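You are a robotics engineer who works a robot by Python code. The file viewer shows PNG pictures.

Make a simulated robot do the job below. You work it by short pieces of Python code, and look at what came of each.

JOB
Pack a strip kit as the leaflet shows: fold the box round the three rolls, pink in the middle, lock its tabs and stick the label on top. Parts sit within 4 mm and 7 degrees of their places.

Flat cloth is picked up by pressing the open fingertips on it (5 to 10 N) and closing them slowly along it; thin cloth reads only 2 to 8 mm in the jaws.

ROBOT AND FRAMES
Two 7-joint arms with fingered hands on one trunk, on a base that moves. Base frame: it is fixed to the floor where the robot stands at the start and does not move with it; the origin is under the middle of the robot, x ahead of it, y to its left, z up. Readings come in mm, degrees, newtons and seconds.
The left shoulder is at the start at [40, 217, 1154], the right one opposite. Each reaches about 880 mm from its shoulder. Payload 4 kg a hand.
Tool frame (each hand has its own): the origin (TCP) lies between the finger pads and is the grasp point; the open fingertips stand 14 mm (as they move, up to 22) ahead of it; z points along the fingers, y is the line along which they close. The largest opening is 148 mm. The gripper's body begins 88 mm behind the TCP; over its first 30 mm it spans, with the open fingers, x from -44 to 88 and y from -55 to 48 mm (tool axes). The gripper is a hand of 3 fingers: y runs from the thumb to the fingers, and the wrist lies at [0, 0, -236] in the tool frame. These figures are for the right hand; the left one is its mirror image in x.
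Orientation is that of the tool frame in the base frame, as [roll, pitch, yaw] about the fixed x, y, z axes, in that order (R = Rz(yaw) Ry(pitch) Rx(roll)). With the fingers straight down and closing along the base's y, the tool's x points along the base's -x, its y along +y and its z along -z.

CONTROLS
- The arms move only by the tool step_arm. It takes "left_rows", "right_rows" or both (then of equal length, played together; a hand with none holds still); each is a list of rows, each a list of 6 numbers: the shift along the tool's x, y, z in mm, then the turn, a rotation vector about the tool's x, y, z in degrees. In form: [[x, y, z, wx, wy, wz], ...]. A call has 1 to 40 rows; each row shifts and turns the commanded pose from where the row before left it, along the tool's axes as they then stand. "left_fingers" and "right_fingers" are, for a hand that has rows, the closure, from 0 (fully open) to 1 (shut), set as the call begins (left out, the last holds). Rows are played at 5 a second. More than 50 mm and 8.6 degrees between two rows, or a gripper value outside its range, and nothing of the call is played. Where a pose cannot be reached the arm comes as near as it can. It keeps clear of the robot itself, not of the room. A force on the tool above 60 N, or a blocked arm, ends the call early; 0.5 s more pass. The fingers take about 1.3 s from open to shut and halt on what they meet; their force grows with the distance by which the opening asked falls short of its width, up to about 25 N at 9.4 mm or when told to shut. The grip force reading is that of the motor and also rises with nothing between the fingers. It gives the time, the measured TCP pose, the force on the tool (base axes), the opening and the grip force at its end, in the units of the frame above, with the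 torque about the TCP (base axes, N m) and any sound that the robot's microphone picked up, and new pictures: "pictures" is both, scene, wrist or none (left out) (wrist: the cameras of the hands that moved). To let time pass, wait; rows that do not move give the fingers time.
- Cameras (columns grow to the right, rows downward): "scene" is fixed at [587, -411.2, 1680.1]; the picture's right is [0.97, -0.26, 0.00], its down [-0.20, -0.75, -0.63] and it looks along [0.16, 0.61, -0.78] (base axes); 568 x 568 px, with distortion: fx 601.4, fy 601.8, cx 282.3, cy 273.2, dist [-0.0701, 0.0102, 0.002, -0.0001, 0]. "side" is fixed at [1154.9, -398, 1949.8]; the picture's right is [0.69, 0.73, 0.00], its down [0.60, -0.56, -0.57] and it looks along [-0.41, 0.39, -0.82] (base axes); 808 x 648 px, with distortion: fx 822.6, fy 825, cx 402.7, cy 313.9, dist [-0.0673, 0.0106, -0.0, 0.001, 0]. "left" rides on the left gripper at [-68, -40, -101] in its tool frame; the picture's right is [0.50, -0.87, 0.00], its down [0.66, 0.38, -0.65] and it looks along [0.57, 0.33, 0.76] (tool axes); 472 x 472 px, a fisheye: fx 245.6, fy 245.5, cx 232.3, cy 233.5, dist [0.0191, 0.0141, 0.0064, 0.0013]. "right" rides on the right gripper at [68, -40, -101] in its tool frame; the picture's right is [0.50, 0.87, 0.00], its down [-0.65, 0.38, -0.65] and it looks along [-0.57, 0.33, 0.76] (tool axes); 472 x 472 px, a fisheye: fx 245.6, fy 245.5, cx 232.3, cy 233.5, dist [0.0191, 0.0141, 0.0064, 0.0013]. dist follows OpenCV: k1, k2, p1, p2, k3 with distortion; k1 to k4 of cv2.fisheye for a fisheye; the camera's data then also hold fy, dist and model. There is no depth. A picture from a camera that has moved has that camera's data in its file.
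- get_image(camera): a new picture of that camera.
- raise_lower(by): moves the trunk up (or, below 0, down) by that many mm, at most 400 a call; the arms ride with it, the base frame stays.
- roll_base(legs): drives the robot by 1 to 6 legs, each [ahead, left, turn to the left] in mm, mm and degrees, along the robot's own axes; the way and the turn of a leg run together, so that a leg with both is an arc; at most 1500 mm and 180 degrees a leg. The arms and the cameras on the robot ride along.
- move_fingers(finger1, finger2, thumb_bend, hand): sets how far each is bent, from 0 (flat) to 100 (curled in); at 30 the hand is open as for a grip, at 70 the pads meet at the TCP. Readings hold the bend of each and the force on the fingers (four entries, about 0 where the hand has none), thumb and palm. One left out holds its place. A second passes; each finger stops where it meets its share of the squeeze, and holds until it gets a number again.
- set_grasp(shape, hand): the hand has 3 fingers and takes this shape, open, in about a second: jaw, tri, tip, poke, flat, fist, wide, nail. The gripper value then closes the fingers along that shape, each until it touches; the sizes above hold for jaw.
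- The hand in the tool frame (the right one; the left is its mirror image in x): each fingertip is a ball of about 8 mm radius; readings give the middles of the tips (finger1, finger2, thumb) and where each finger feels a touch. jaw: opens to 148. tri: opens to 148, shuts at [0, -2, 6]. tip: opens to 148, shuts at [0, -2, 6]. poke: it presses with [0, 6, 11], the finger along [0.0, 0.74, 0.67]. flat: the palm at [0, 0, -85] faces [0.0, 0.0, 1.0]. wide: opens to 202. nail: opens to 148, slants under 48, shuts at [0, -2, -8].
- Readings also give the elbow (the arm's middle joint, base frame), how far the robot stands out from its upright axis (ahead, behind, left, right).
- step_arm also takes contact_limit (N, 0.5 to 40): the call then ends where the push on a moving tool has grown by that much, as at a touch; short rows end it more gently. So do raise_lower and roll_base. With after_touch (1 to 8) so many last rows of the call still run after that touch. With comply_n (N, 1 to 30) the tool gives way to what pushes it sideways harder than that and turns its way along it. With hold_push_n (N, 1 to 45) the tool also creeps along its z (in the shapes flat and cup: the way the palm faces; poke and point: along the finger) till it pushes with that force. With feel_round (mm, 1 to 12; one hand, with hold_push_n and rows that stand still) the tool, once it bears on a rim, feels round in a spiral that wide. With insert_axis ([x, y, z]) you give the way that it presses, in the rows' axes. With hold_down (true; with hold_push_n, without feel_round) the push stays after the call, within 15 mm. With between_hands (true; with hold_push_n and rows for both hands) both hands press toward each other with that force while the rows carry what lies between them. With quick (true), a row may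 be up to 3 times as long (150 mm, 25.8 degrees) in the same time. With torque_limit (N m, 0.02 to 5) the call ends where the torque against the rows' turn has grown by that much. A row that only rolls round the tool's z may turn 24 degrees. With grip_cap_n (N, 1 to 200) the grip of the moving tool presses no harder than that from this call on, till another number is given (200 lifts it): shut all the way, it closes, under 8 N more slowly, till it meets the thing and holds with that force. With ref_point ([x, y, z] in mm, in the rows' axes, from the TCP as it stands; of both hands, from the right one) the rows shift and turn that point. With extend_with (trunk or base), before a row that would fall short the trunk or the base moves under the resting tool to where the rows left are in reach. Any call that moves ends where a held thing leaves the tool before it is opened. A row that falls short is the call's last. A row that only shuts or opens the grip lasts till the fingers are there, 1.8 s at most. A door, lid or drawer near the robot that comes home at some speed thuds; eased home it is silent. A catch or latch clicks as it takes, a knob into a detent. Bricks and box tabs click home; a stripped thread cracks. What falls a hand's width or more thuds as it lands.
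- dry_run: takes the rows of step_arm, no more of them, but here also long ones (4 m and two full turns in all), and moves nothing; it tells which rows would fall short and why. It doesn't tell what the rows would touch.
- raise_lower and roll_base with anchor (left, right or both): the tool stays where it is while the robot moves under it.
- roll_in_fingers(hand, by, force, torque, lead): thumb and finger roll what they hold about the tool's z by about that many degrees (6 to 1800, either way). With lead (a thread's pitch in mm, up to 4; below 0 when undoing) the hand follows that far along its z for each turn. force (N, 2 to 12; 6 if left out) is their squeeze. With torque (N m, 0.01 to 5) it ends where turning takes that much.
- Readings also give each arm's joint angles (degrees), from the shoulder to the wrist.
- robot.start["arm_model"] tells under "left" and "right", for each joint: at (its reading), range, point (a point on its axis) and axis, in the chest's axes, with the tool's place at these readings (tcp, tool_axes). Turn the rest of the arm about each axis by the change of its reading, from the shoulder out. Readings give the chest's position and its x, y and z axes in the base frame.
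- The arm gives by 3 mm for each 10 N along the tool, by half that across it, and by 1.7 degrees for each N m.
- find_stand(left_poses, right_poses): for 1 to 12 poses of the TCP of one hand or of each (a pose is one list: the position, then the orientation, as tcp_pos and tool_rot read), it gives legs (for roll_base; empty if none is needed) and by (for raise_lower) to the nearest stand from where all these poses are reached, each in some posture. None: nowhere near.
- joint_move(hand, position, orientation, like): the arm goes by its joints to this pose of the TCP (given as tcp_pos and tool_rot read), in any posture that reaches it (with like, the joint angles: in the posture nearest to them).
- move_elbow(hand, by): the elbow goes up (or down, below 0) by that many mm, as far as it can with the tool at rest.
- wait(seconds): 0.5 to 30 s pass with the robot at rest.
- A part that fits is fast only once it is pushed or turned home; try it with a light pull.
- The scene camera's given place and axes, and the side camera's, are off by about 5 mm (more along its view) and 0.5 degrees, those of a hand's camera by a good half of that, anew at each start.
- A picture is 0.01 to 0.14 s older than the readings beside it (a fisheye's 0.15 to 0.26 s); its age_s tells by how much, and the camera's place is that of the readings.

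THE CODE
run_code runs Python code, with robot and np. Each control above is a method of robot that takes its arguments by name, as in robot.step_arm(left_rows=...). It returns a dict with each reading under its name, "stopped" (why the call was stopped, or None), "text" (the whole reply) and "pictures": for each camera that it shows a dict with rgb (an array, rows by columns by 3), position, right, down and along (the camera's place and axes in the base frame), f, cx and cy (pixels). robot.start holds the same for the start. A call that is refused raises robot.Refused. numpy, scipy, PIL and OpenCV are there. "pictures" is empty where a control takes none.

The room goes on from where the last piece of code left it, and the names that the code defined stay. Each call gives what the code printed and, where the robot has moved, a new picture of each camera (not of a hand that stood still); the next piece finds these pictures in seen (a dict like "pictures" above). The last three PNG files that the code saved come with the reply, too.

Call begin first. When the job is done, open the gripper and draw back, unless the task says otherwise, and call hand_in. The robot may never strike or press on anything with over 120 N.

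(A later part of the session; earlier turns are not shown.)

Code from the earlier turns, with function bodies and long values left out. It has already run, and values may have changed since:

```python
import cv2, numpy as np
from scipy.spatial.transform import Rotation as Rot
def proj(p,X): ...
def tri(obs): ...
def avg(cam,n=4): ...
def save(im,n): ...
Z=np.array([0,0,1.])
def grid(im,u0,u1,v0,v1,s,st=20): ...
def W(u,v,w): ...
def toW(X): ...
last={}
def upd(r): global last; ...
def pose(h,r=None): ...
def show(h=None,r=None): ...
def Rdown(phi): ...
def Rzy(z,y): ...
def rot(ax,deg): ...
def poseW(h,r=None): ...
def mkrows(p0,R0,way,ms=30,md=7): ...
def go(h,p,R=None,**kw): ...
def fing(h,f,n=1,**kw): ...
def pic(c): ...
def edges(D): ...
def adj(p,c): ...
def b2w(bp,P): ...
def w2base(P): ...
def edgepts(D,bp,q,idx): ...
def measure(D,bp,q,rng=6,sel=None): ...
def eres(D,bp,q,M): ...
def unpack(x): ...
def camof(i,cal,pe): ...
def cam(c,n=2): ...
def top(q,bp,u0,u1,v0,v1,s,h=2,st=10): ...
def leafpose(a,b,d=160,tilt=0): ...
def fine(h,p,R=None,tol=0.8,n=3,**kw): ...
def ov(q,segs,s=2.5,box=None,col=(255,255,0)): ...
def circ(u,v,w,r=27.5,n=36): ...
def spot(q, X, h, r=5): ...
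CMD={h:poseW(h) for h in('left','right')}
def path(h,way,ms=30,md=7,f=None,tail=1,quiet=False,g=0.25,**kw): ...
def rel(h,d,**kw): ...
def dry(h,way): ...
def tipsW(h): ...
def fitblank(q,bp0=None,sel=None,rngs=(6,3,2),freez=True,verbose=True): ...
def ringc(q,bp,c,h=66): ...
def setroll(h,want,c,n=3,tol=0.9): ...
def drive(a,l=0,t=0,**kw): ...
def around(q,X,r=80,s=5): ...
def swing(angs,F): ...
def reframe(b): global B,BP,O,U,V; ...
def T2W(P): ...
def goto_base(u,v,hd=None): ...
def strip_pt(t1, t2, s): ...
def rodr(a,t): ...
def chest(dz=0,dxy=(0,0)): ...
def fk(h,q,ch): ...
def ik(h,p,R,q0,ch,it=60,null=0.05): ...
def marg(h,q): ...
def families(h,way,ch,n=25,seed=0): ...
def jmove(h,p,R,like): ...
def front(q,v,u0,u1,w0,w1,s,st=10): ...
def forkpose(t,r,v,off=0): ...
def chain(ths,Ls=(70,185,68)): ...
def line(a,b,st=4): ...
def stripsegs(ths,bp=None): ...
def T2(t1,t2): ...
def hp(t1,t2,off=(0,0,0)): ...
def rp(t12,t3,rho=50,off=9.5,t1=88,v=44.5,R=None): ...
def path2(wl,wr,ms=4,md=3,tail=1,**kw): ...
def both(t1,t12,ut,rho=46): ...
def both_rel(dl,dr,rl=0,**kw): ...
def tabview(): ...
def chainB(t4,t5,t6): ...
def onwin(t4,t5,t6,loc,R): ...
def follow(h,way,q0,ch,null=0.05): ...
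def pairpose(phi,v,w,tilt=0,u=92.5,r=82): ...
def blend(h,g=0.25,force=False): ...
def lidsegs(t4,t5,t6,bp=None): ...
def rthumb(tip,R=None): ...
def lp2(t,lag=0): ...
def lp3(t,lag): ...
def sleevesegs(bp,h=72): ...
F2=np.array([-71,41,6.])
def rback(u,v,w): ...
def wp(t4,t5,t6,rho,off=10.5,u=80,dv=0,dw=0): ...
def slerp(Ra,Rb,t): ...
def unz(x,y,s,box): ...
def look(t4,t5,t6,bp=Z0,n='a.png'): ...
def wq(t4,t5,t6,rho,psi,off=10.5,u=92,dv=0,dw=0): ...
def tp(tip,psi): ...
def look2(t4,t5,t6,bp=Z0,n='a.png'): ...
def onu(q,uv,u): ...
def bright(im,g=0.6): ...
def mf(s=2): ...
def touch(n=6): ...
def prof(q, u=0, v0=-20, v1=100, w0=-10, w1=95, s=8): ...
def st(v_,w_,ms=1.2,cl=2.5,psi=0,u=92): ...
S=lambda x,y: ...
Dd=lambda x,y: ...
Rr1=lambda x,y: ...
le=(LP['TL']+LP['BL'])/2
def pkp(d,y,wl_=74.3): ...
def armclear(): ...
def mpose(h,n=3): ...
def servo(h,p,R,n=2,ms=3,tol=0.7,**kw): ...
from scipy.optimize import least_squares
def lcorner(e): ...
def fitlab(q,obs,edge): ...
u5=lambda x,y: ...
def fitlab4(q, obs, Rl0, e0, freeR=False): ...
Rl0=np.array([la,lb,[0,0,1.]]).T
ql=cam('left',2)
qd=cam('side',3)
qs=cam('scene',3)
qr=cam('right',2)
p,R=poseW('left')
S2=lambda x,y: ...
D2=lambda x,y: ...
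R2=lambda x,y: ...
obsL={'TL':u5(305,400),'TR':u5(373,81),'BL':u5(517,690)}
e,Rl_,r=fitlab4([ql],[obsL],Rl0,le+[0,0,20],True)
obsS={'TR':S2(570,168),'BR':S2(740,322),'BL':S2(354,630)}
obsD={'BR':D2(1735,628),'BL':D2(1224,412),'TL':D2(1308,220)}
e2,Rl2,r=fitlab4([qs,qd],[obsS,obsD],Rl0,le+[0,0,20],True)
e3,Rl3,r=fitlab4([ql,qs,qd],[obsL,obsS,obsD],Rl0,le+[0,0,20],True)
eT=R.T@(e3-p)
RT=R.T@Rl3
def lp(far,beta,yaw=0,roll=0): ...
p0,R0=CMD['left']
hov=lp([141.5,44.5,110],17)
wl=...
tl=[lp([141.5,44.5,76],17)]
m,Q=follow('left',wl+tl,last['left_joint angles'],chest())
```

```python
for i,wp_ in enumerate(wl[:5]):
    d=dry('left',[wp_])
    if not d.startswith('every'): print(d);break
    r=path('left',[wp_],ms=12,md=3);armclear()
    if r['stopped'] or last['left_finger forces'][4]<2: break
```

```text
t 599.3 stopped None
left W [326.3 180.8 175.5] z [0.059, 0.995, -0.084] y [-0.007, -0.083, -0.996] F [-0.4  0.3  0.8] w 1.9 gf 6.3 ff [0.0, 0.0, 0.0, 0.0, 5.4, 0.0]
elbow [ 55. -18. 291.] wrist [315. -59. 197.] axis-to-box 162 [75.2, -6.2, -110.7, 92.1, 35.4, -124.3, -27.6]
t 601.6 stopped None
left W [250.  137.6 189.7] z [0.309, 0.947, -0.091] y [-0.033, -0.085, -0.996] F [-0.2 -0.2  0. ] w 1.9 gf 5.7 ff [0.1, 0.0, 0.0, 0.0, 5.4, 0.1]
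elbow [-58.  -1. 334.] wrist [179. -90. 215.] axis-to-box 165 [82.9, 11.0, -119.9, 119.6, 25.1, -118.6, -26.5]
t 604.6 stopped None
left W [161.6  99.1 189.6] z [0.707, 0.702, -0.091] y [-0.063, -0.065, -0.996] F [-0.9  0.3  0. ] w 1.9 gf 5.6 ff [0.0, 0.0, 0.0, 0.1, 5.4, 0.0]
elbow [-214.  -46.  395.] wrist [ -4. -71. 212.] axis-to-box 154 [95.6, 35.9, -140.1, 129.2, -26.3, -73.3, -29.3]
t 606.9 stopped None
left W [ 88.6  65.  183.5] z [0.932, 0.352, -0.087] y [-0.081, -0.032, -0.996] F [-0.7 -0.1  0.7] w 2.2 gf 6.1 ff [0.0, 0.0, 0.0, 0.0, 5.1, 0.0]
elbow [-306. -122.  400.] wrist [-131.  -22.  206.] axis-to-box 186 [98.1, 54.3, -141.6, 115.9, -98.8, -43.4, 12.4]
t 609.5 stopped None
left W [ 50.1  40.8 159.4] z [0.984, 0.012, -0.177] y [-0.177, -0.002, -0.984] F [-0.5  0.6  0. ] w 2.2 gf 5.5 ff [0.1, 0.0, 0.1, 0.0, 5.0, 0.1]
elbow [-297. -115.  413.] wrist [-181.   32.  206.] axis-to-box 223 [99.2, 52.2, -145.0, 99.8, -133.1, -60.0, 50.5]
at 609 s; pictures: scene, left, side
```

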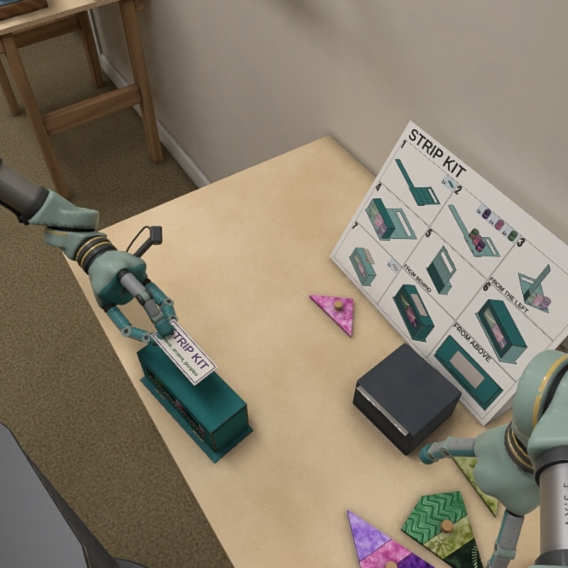

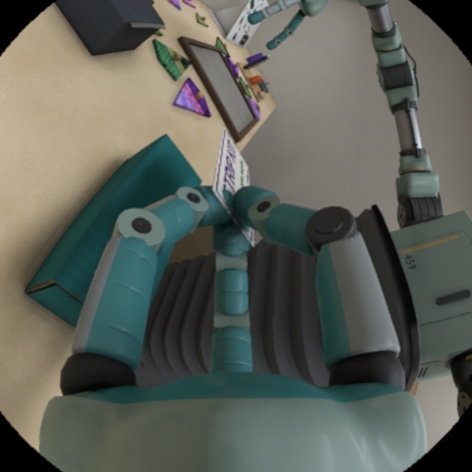

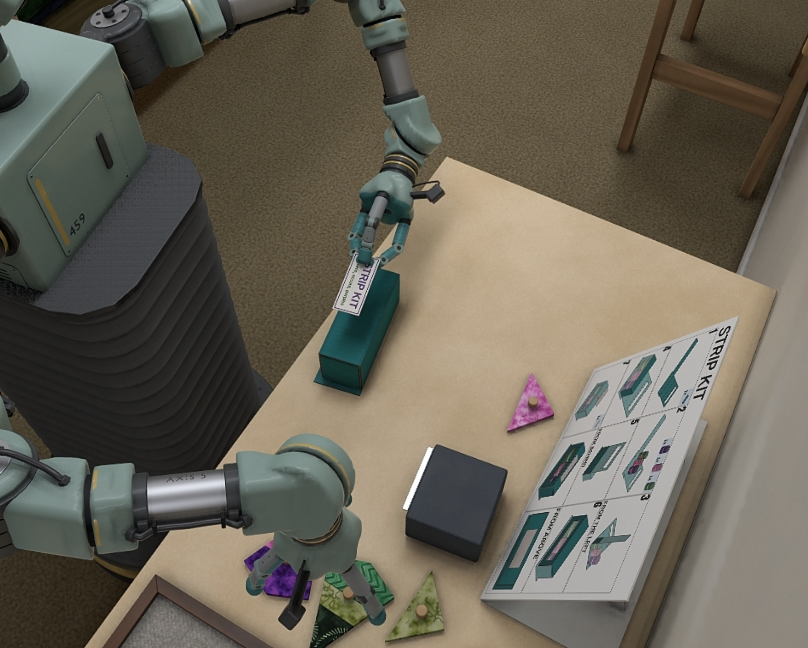

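```python
way=[hov,lp([141.5,44.5,86],17)]
d=dry('left',way+tl);print(d)
if d.startswith('every'):
    path('left',way,ms=6,md=2,contact_limit=2);armclear()
qs=cam('scene',6);qd=cam('side',6);ql=cam('left',2)
def labsegs(e,RL):
    C=[e+RL@np.array(c,float) for c in ([0,21,0],[100,21,0],[100,-21,0],[0,-21,0])]
    return [line(C[i],C[(i+1)%4]) for i in range(4)]
def topsegs(h=75.8):
    C=[np.array(c,float) for c in ([.25,10.25,h],[184.75,10.25,h],[184.75,78.75,h],[.25,78.75,h])]
    return [line(C[i],C[(i+1)%4]) for i in range(4)]
p,R=poseW('left');sg=labsegs(p+R@eT,R@RT)+topsegs()
save(np.hstack([ov(qs,sg,7,(130,315,260,445)),ov(qd,sg,7,(300,255,430,385))]),'a.png')
save(ov(ql,sg,5,(120,110,320,290)),'b.png')
```

```text
every row is in reach
t 611.9 stopped None
left W [ 50.8  42.3 111. ] z [0.945, 0.01, -0.326] y [-0.326, -0.004, -0.946] F [ 0.8  0.9 -0.2] w 2.2 gf 6.5 ff [0.0, 0.0, 0.0, 0.0, 5.0, 0.1]
elbow [-292. -109.  398.] wrist [-171.   34.  191.] axis-to-box 206 [96.8, 51.2, -143.2, 99.2, -142.8, -50.3, 51.8]
at 612 s; pictures: scene, left, side, a.png, b.png
```

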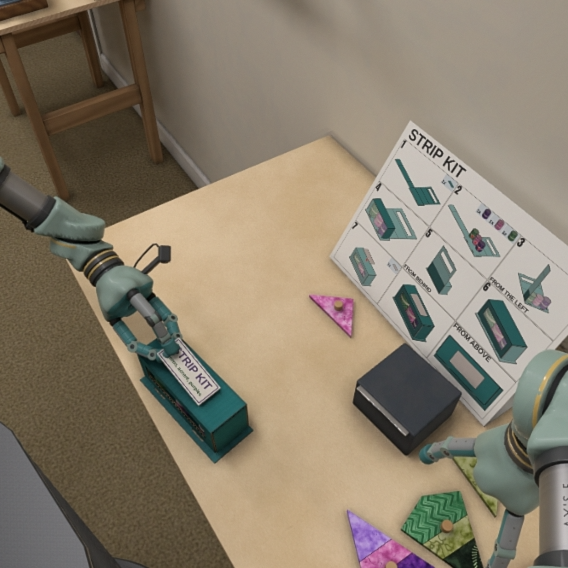

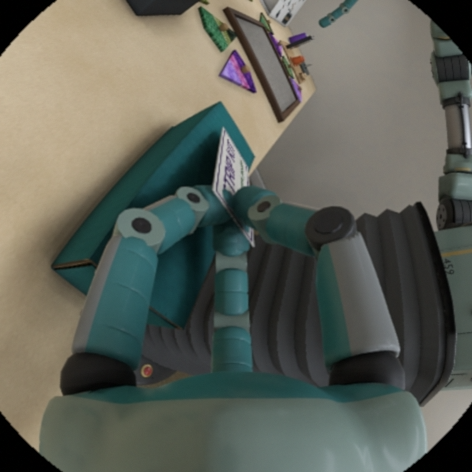

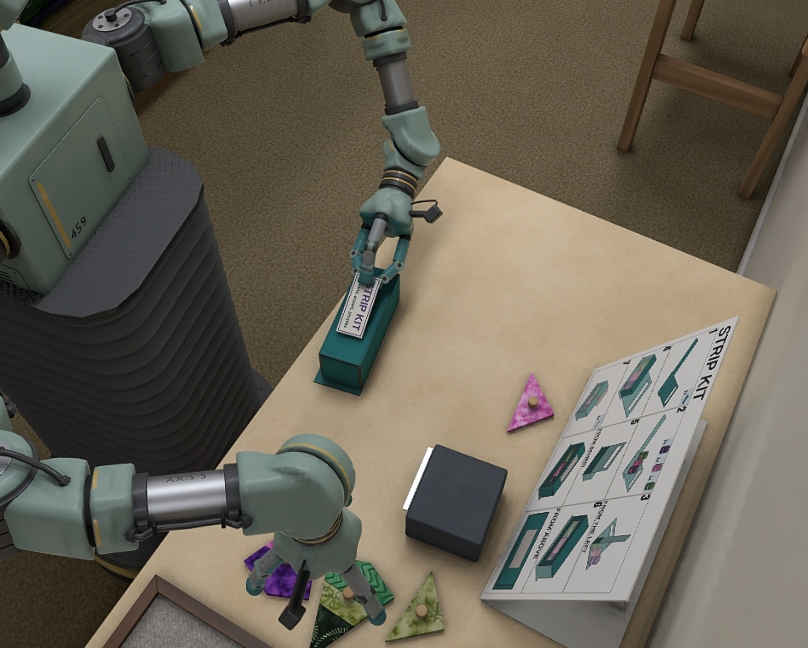

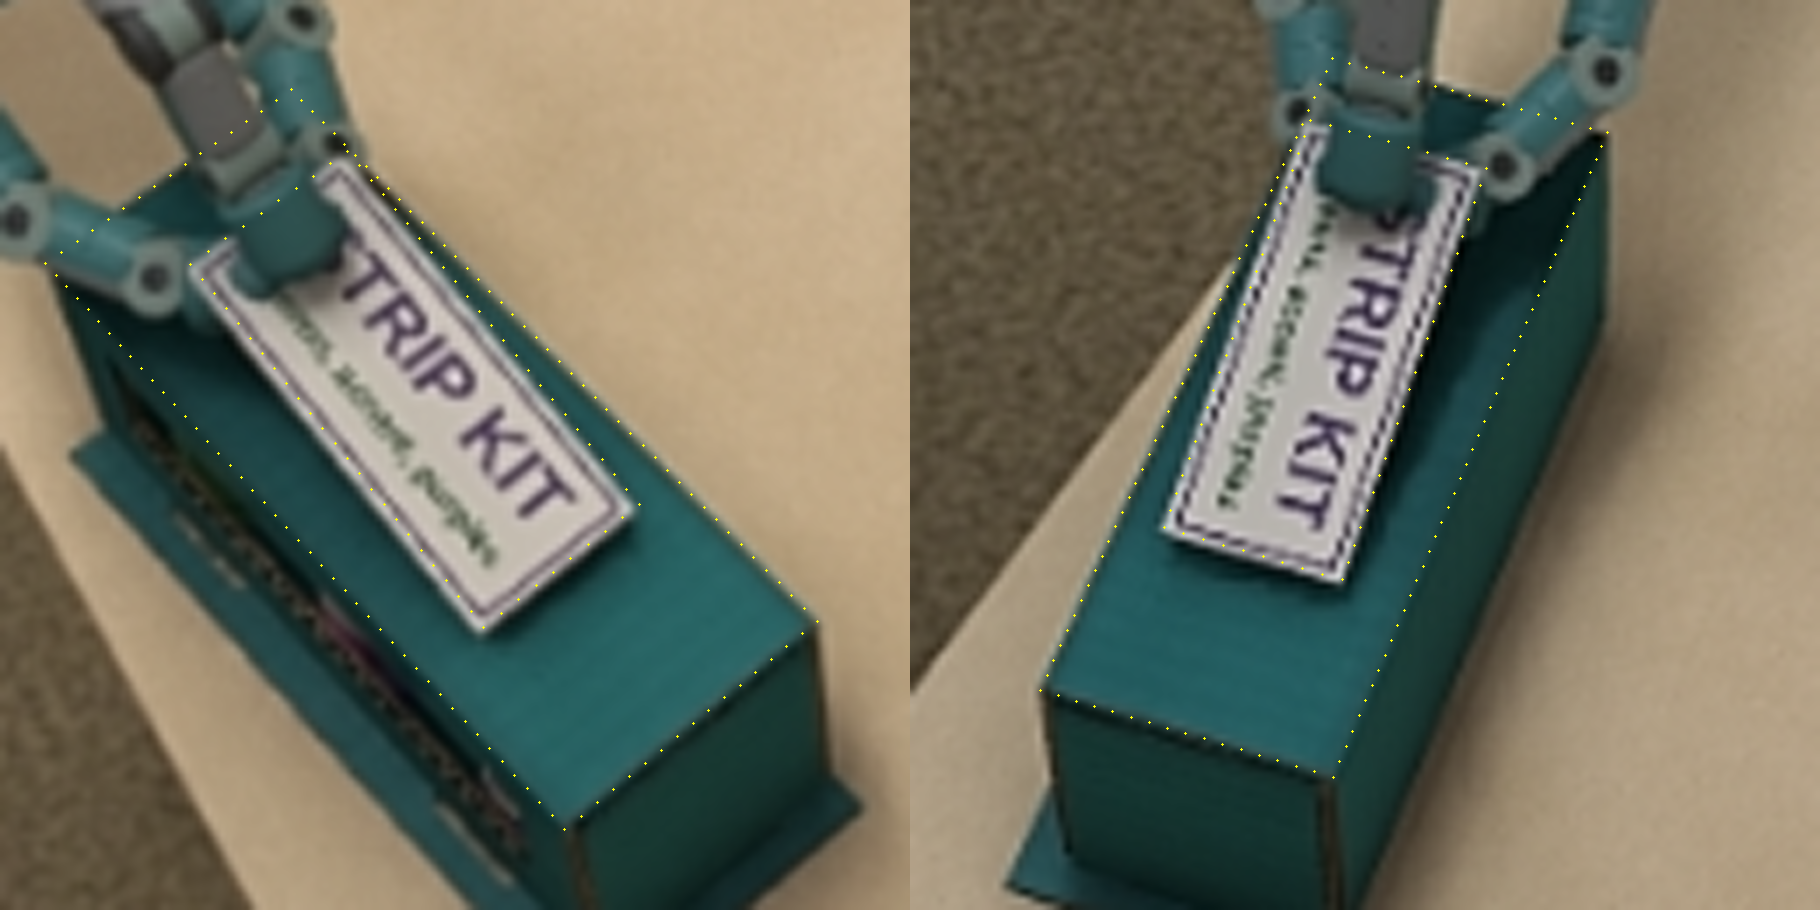

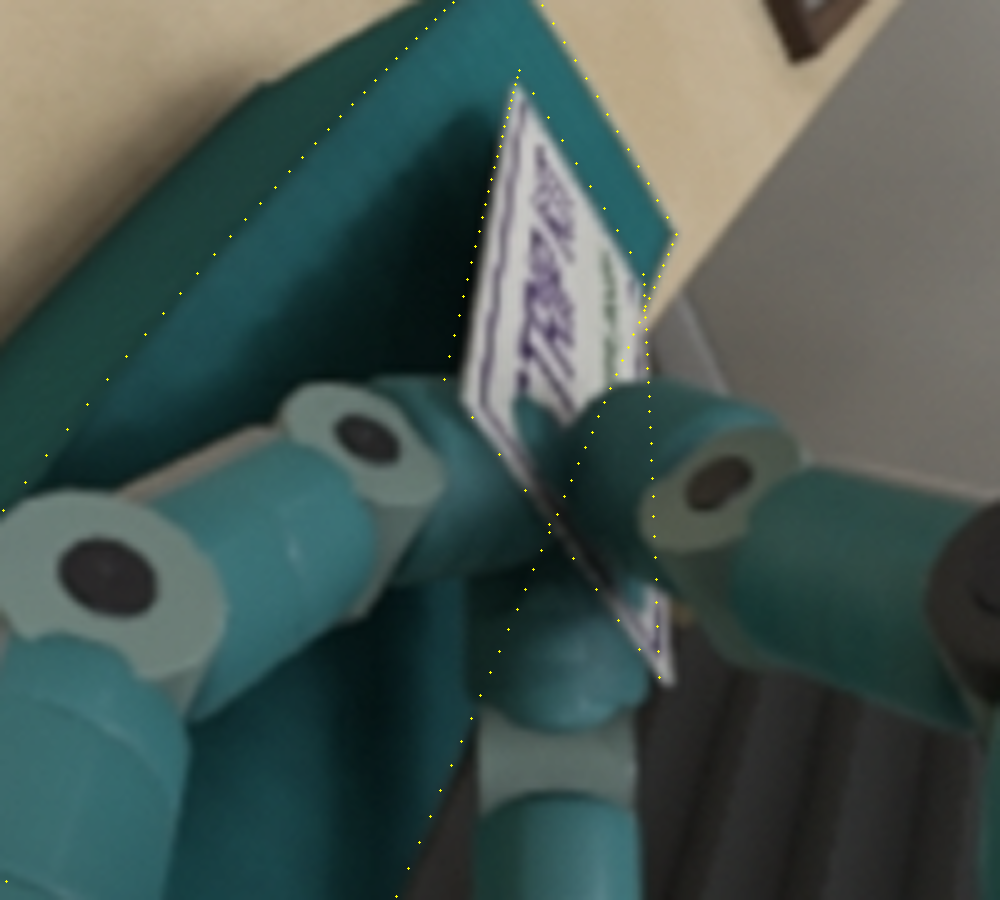

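```python
from scipy.ndimage import map_coordinates
def edgepts(q,e,RL,sides,rng=3.0):
    C=[e+RL@np.array(c,float) for c in ([0,21,0],[100,21,0],[100,-21,0],[0,-21,0])]
    im=q['rgb'][...,0].astype(float);cen=proj(q,w2base(e+RL@[50,0,0]))[0];out=[]
    for i,(t0,t1) in sides.items():
        A,B_=C[i],C[(i+1)%4]
        for t in np.linspace(t0,t1,25 if i%2==0 else 12):
            a=proj(q,w2base(A+(B_-A)*t))[0];b=proj(q,w2base(A+(B_-A)*(t+.01)))[0];n=np.array([-(b-a)[1],(b-a)[0]]);n/=np.linalg.norm(n)
            if n@(a-cen)<0: n=-n
            s=np.linspace(-rng,rng+1,41);pr=map_coordinates(im,[a[1]+s*n[1],a[0]+s*n[0]],order=1)
            bg=pr[-4:].mean();pk_=pr.max()
            if pk_-bg<50: continue
            th=bg+0.5*(max(pk_,150)-bg);k=np.where(pr>th)[0]
            if len(k)==0 or k[-1]>=len(s)-2: continue
            k=k[-1];ss=s[k]+(pr[k]-th)/(pr[k]-pr[k+1])*(s[1]-s[0]);out.append((i,t,a+ss*n,n))
    return out
def fitedges(qq,e,RL,sides,flat=None,it=3):
    Lc=np.array(([0,21,0],[100,21,0],[100,-21,0],[0,-21,0]),float);cen=np.array([50,0,0.])
    for k in range(it):
        M=[edgepts(q,e,RL,sides,3.0 if k==0 else 1.8) for q in qq]
        def f(x):
            R_=Rot.from_rotvec(x[3:6]).as_matrix()@RL;r=[]
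            for j,(q,m) in enumerate(zip(qq,M)):
                P_=np.array([Lc[i]+(Lc[(i+1)%4]-Lc[i])*t for i,t,_,_ in m]);uv=proj(q,w2base(e+x[:3]+P_@R_.T))
                r.append(np.array([(u_-pt)@n+x[6+j] for u_,(_,_,pt,n) in zip(uv,m)]))
            r.append(x[6:]*2)
            if flat is not None: r.append([(e[2]+x[2]-flat)*100,R_[2,0]*1e4,R_[2,1]*1e4])
            return np.concatenate(r)
        s=least_squares(f,np.zeros(6+len(qq)),loss='soft_l1',f_scale=0.3);e=e+s.x[:3];RL=Rot.from_rotvec(s.x[3:6]).as_matrix()@RL
    eu=Rot.from_matrix(RL).as_euler('xyz',degrees=True)
    print('near',np.round(e,1),'far',np.round(e+RL@[100,0,0],1),'centre',np.round(e+RL@cen,1),'roll,pitch,yaw',np.round(eu,1),'n',[len(m) for m in M],'rms',round(float(np.std(s.fun)),2),np.round(s.x[6:],2))
    return e,RL
SD={0:(.25,.95),1:(.1,.9),2:(.05,.75)}
e,RL=fitedges([qs,qd],p+R@eT,R@RT,SD)
print('by readings far',p+R@eT+R@RT@[100,0,0])
```

```text
near [ 46.9  43.8 113.7] far [142.5  44.   84.3] centre [94.7 43.9 99. ] roll,pitch,yaw [ 1.3 17.1  0.1] n [62, 62] rms 0.11 [0.3 0.3]
by readings far [142.9  44.9  86.7]
at 612 s; pictures: none, as the robot has not moved
```

```python
rel('left',[-0.8,0.5,-6.5],ms=1.5,g=0,contact_limit=1.5)
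qs=cam('scene',6);qd=cam('side',6)
e,RL=fitedges([qs,qd],e+[-0.8,0.5,-6.5],RL,SD)
Rq=Rdown(330)
def rp(u,v,w): return np.array([u,v,w],float)-Rq@F2,Rq
wr=[(np.array([340,150,220.]),Rdown(290)),(np.array([220,135,170.]),Rq),rp(150,44.5,125)]
d=dry('right',wr+[rp(137,44.5,84)]);print(d)
if d.startswith('every'):
    path('right',wr,ms=20,md=5);print(tipsW('right'))
qs=cam('scene',3);qd=cam('side',3);qr=cam('right',2)
sg=labsegs(e,RL)+topsegs()
save(np.hstack([ov(qr,sg,4,(110,170,360,400)),ov(qd,sg,7,(300,255,430,385))[:920].repeat(1,0) if False else cv2.resize(ov(qd,sg,7,(300,255,430,385)),(920,920))]),'a.png')
```

```text
t 613.3 stopped None
left W [ 48.2  43.9 103.2] z [0.945, 0.01, -0.326] y [-0.326, -0.004, -0.946] F [ 0.6  0.  -0.1] w 2.2 gf 5.7 ff [0.0, 0.0, 0.0, 0.1, 4.9, 0.0]
near [ 45.   45.5 107.3] far [140.6  45.8  77.8] centre [92.8 45.6 92.6] roll,pitch,yaw [ 0.3 17.2  0.2] n [62, 62] rms 0.11 [0.3 0.2]
every row is in reach
t 619.3 stopped None
right W [150.4 127.1 131.3] z [-0.002, -0.001, -1.0] y [0.864, -0.503, -0.002] F [-0.7  0.2 -0.3] w 147.1 gf 0.1 ff [0.0, 0.0, 0.1, 0.1, 0.0, 0.0]
[[221.9 167.5 125.5]
 [149.9  46.6 125.7]
 [ 79.8 167.4 126.5]]
at 619 s; pictures: scene, right, left, side, a.png
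```

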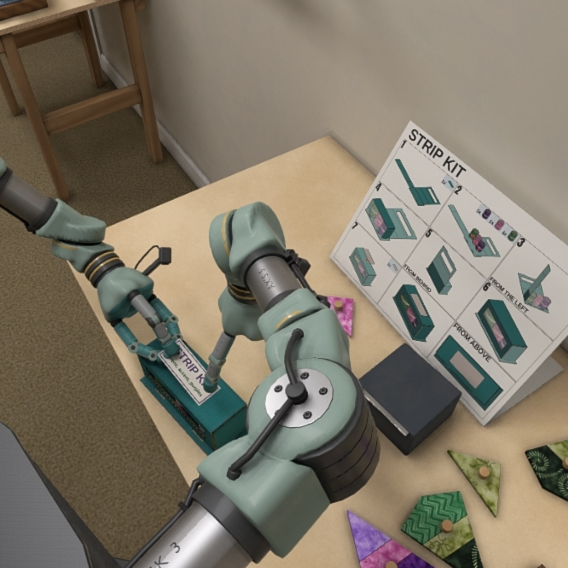

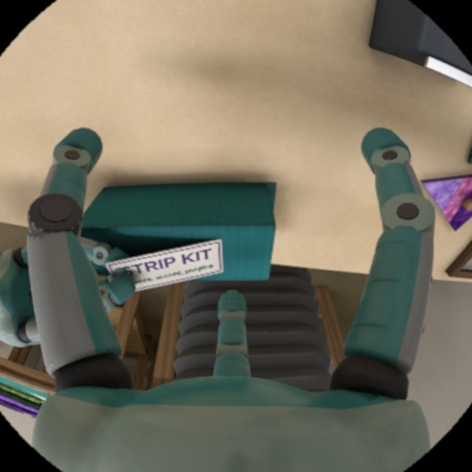

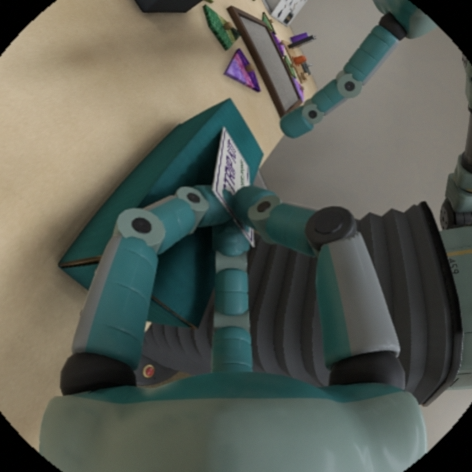

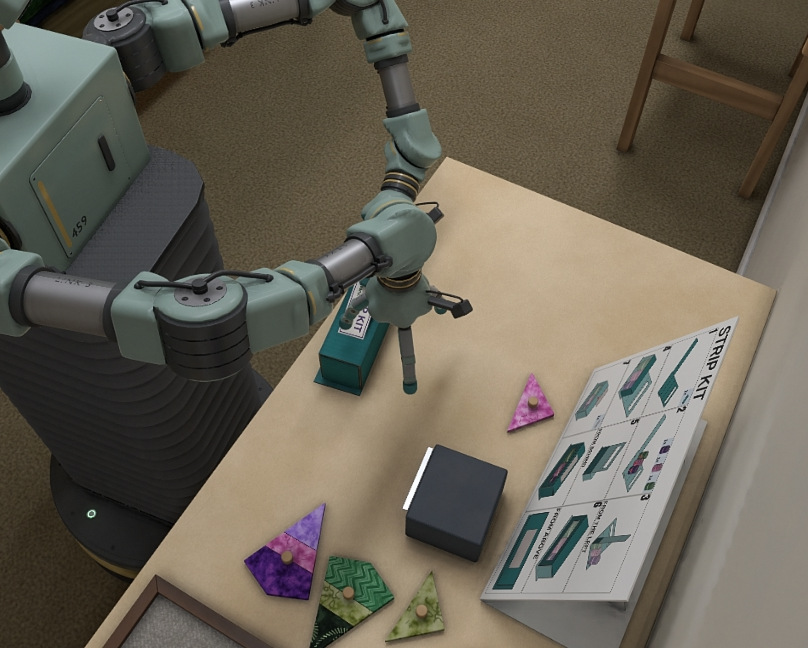

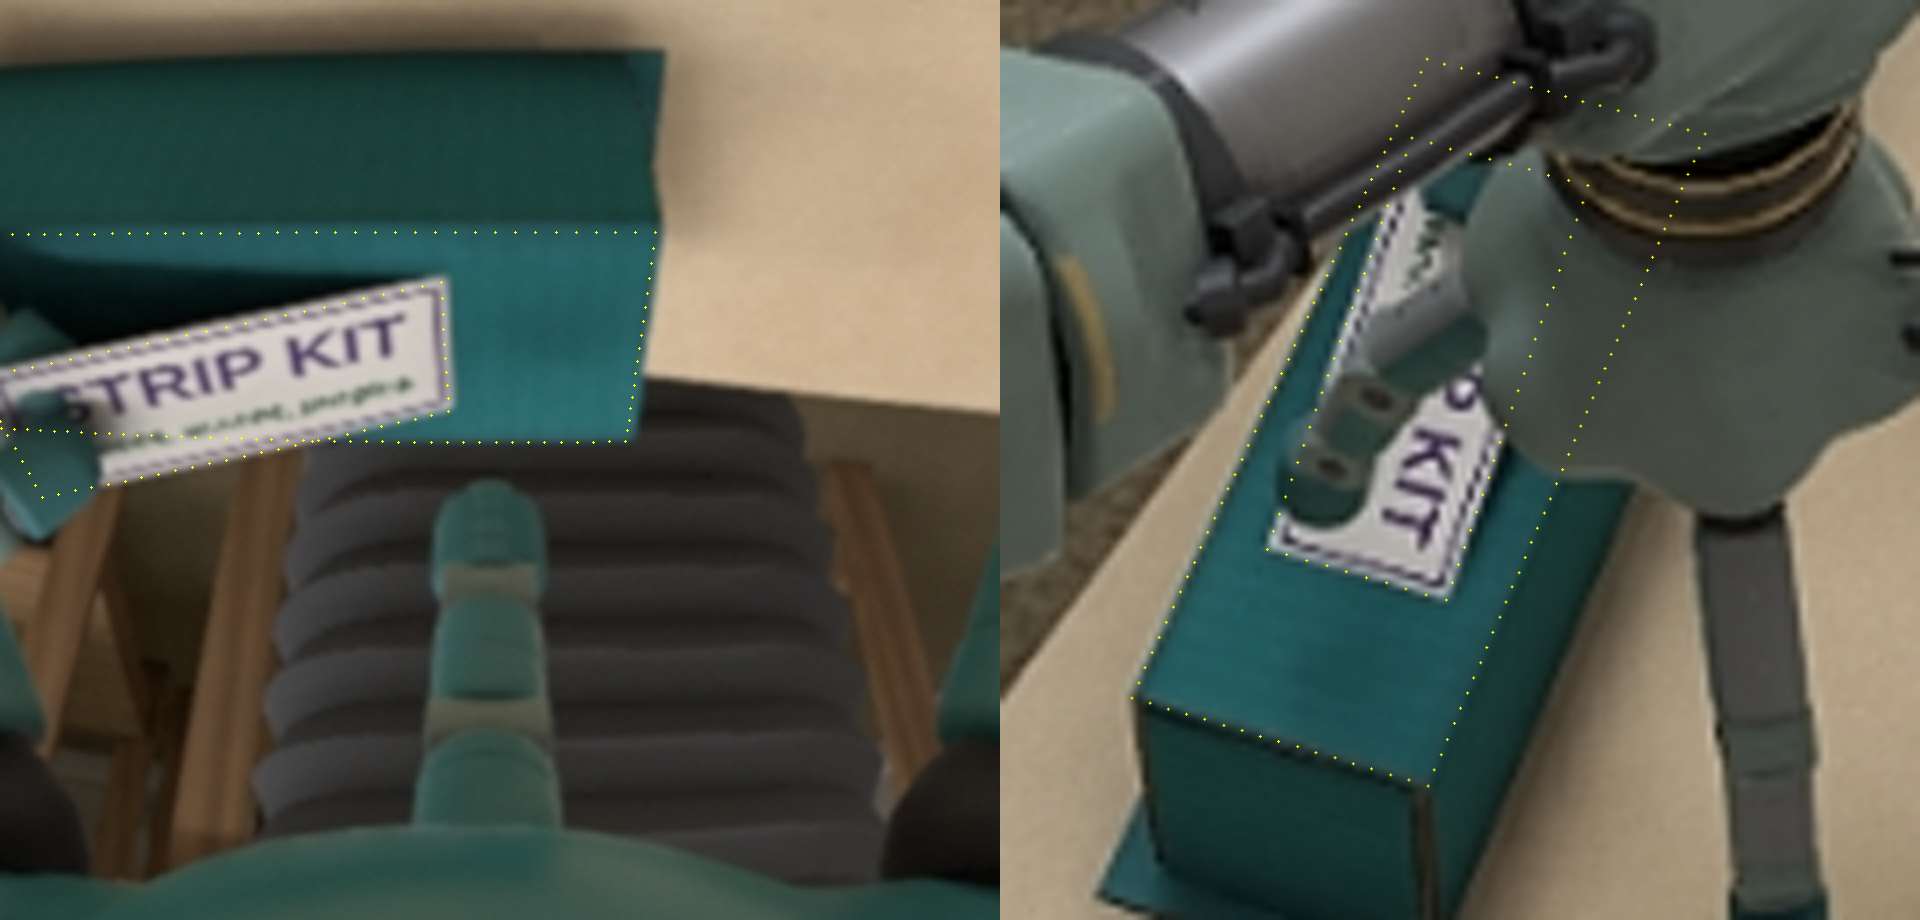

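```python
go('right',*rp(165,44.5,105),ms=6,contact_limit=2)
def meas(e,RL,sd={0:(.3,.95),1:(.1,.9),2:(.05,.6)}):
    global qs,qd,qr,ql
    qs=cam('scene',5);qd=cam('side',5)
    sides_s=sd;return fitedges([qs,qd],e,RL,sd)
e,RL=meas(e,RL)
far=e+RL@[100,0,0];dl=np.array([141.8,44.5,76.3])-far;print('corr',dl)
rel('left',dl,ms=1,g=0,contact_limit=1.5)
e,RL=meas(e+dl,RL);mf(1.5);print(last['left_mean force'],last['left_finger forces'])
qr=cam('right',2);ql=cam('left',2)
sg=labsegs(e,RL)+topsegs()
save(np.hstack([ov(qr,sg,4,(60,170,310,400)),cv2.resize(ov(qs,sg,7,(130,315,260,445)),(920,920))]),'a.png')
```

```text
t 620.8 stopped None
right W [164.5 126.3 110.2] z [-0.002, -0.001, -1.0] y [0.864, -0.503, -0.002] F [-0.3  0.5 -0.5] w 147.1 gf 0.1 ff [0.1, 0.0, 0.1, 0.0, 0.0, 0.1]
near [ 44.6  45.2 107.6] far [140.1  45.6  78.1] centre [92.4 45.4 92.9] roll,pitch,yaw [ 2.1 17.2  0.2] n [53, 30] rms 0.28 [0.2 0.2]
corr [ 1.7 -1.1 -1.8]
t 621.8 stopped None
left W [ 49.2  41.5 102. ] z [0.945, 0.01, -0.326] y [-0.326, -0.004, -0.946] F [-0.2  0.5  0.1] w 2.2 gf 6.0 ff [0.1, 0.0, 0.1, 0.0, 5.0, 0.0]
near [ 45.7  43.4 107.2] far [141.3  44.2  78. ] centre [93.5 43.8 92.6] roll,pitch,yaw [ 2.3 17.   0.5] n [53, 32] rms 0.33 [0.2 0.2]
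meanF L [0.5 0.1 0. ] [0.0, 0.0, 0.1] R [-0.2 -0.3 -0.9] [0.0, 0.0, 0.0]
[0.16, 0.13, 0.0] [0.0, 0.0, 0.1, 0.0, 5.1, 0.0]
at 623 s; pictures: scene, right, side, a.png
```

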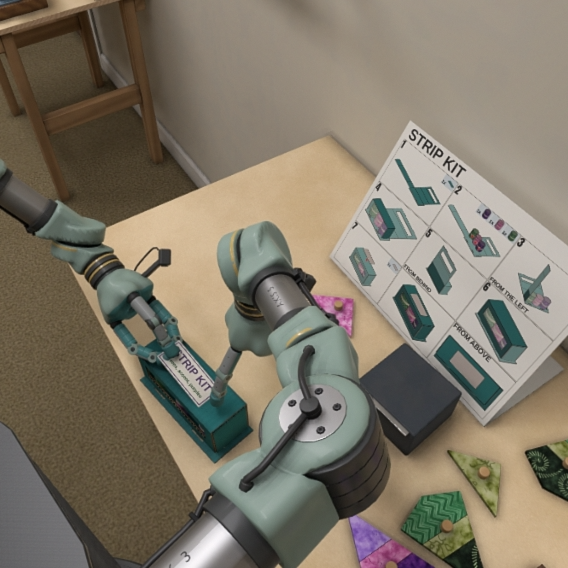

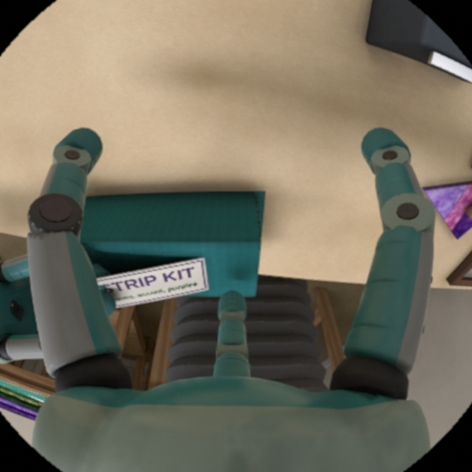

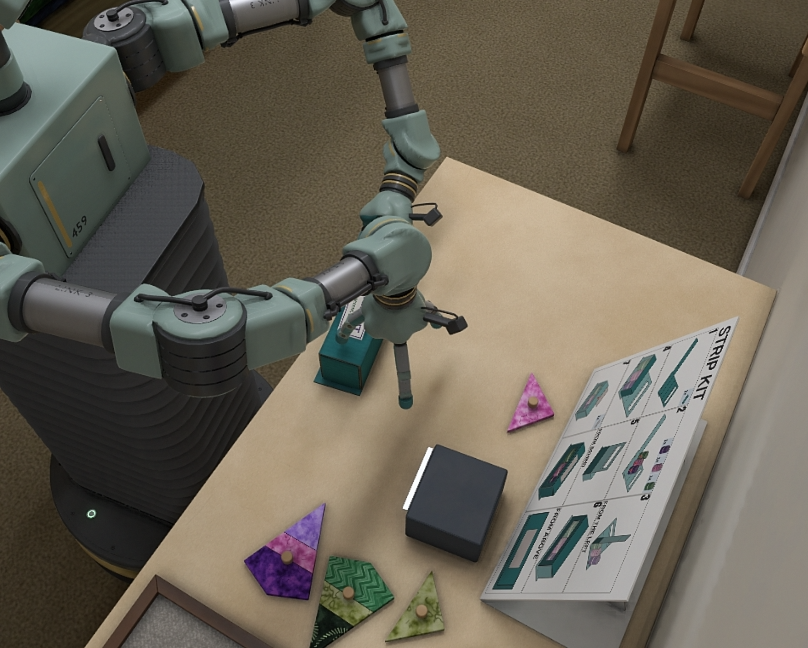

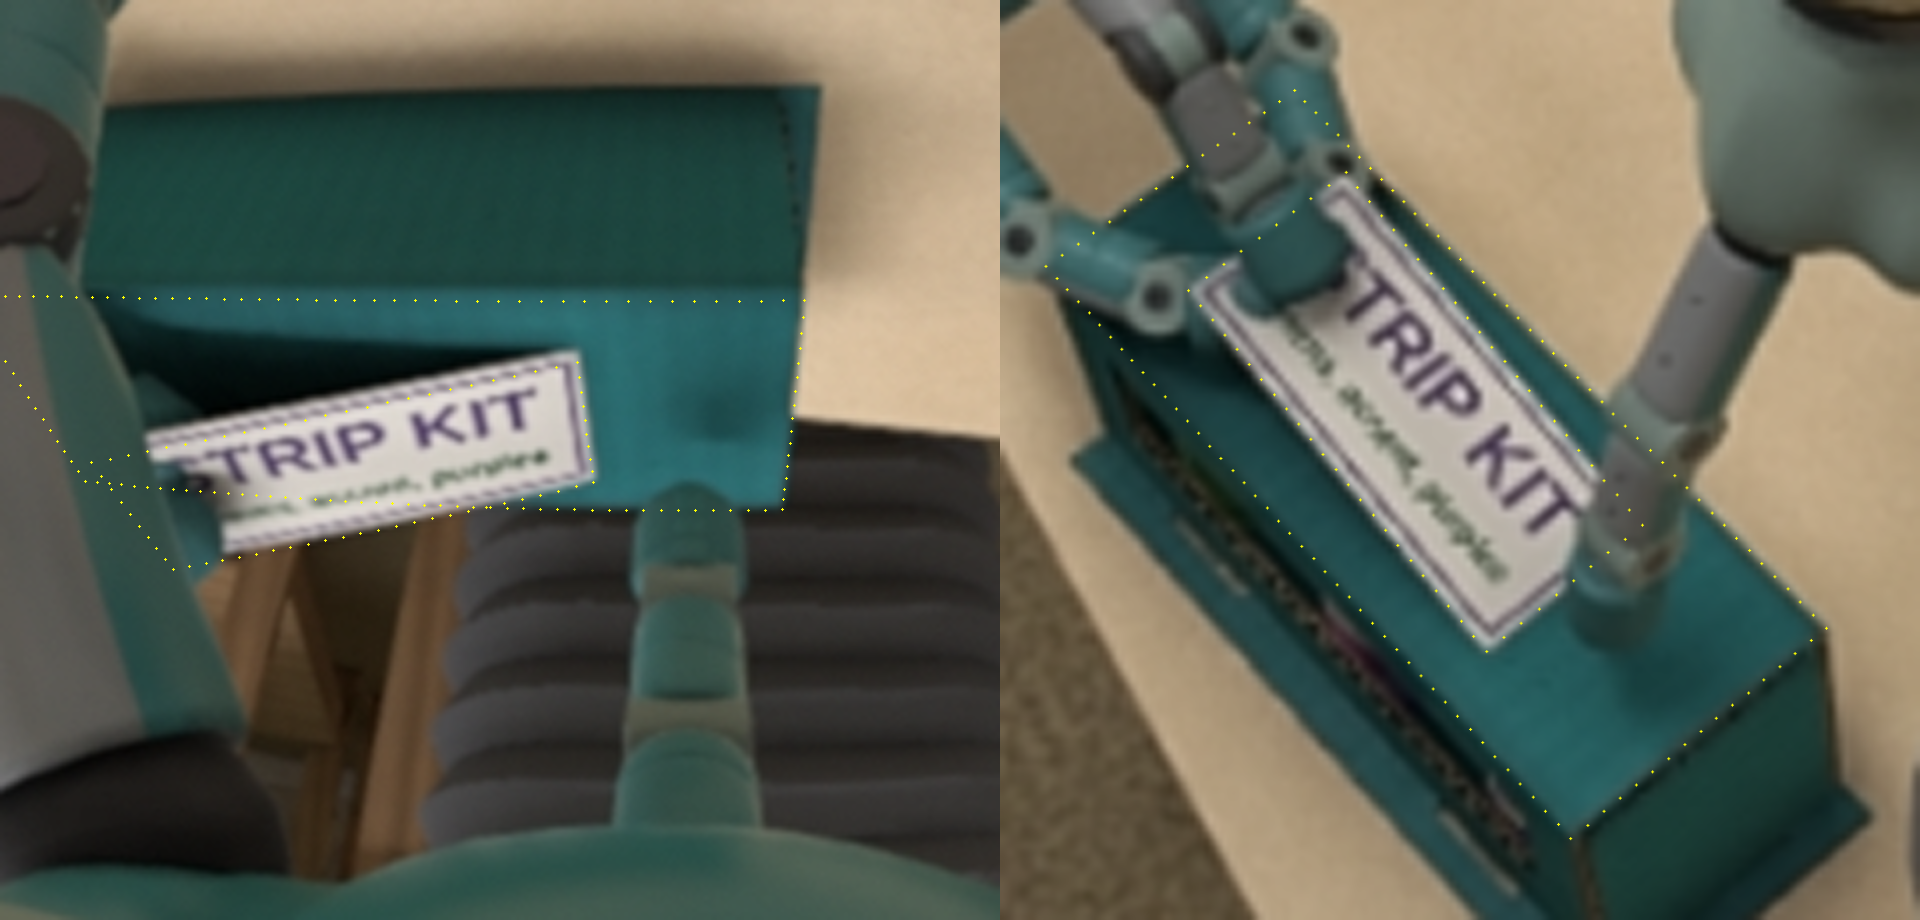

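```python
path('right',[rp(140,44.5,100),rp(136.5,44.5,93)],ms=4,contact_limit=2,g=0.3)
print(tipsW('right')[1])
for w_ in (90,88.5,87.5,86.5,85.5,84.5,83.5):
    r=go('right',*rp(136.5,44.5,w_),ms=1,g=0,contact_limit=2.5,quiet=True)
    print(np.round(tipsW('right')[1],1),last['right_finger forces'][1],last['left_finger forces'],r['stopped'],[l for l in r['text'].split('\n') if 'heard' in l])
    if r['stopped'] or last['right_finger forces'][1]>2: break
mf(1.5);print(last['right_mean force'],last['left_mean force'],last['right_touch'],last['right_fingertips'][1])
qs=cam('scene',4);qr=cam('right',2);ql=cam('left',2)
save(np.hstack([ov(qr,[],4,(60,170,310,400)),cv2.resize(ov(qs,sg,7,(130,315,260,445)),(920,920))]),'a.png')
save(ov(ql,[],5,(120,110,320,290)),'b.png')
```

```text
t 625.6 stopped None
right W [136.  127.7  98.3] z [-0.002, -0.001, -1.0] y [0.864, -0.503, -0.002] F [-0.4  0.2  0.3] w 147.1 gf 0.1 ff [0.1, 0.0, 0.0, 0.0, 0.0, 0.0]
[135.4  47.2  92.7]
[136.5  46.   89.8] 0.0 [0.0, 0.0, 0.1, 0.0, 5.0, 0.1] None []
[135.6  48.   88.2] 0.1 [0.1, 0.1, 0.0, 0.0, 5.1, 0.0] None []
[136.1  48.   87.8] 0.3 [0.0, 0.0, 0.0, 0.0, 5.1, 0.0] None []
[136.5  47.6  86.8] 0.7 [0.0, 0.0, 0.0, 0.0, 5.1, 0.0] None ['heard: click, click']
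[136.8  47.   86.6] 2.2 [0.0, 0.0, 0.0, 0.0, 5.0, 0.0] None []
meanF L [-0.5  0.4 -0.3] [0.1, 0.0, 0.0] R [-0.1  0.4  1.8] [0.1, 2.8, 0.0]
[1.04, 0.33, 2.38] [-0.29, -0.05, -0.21] [None, [-76.3, 40.0, 11.9], None] [-69.9, 40.0, 5.7]
at 631 s; pictures: scene, right, side, a.png, b.png
```

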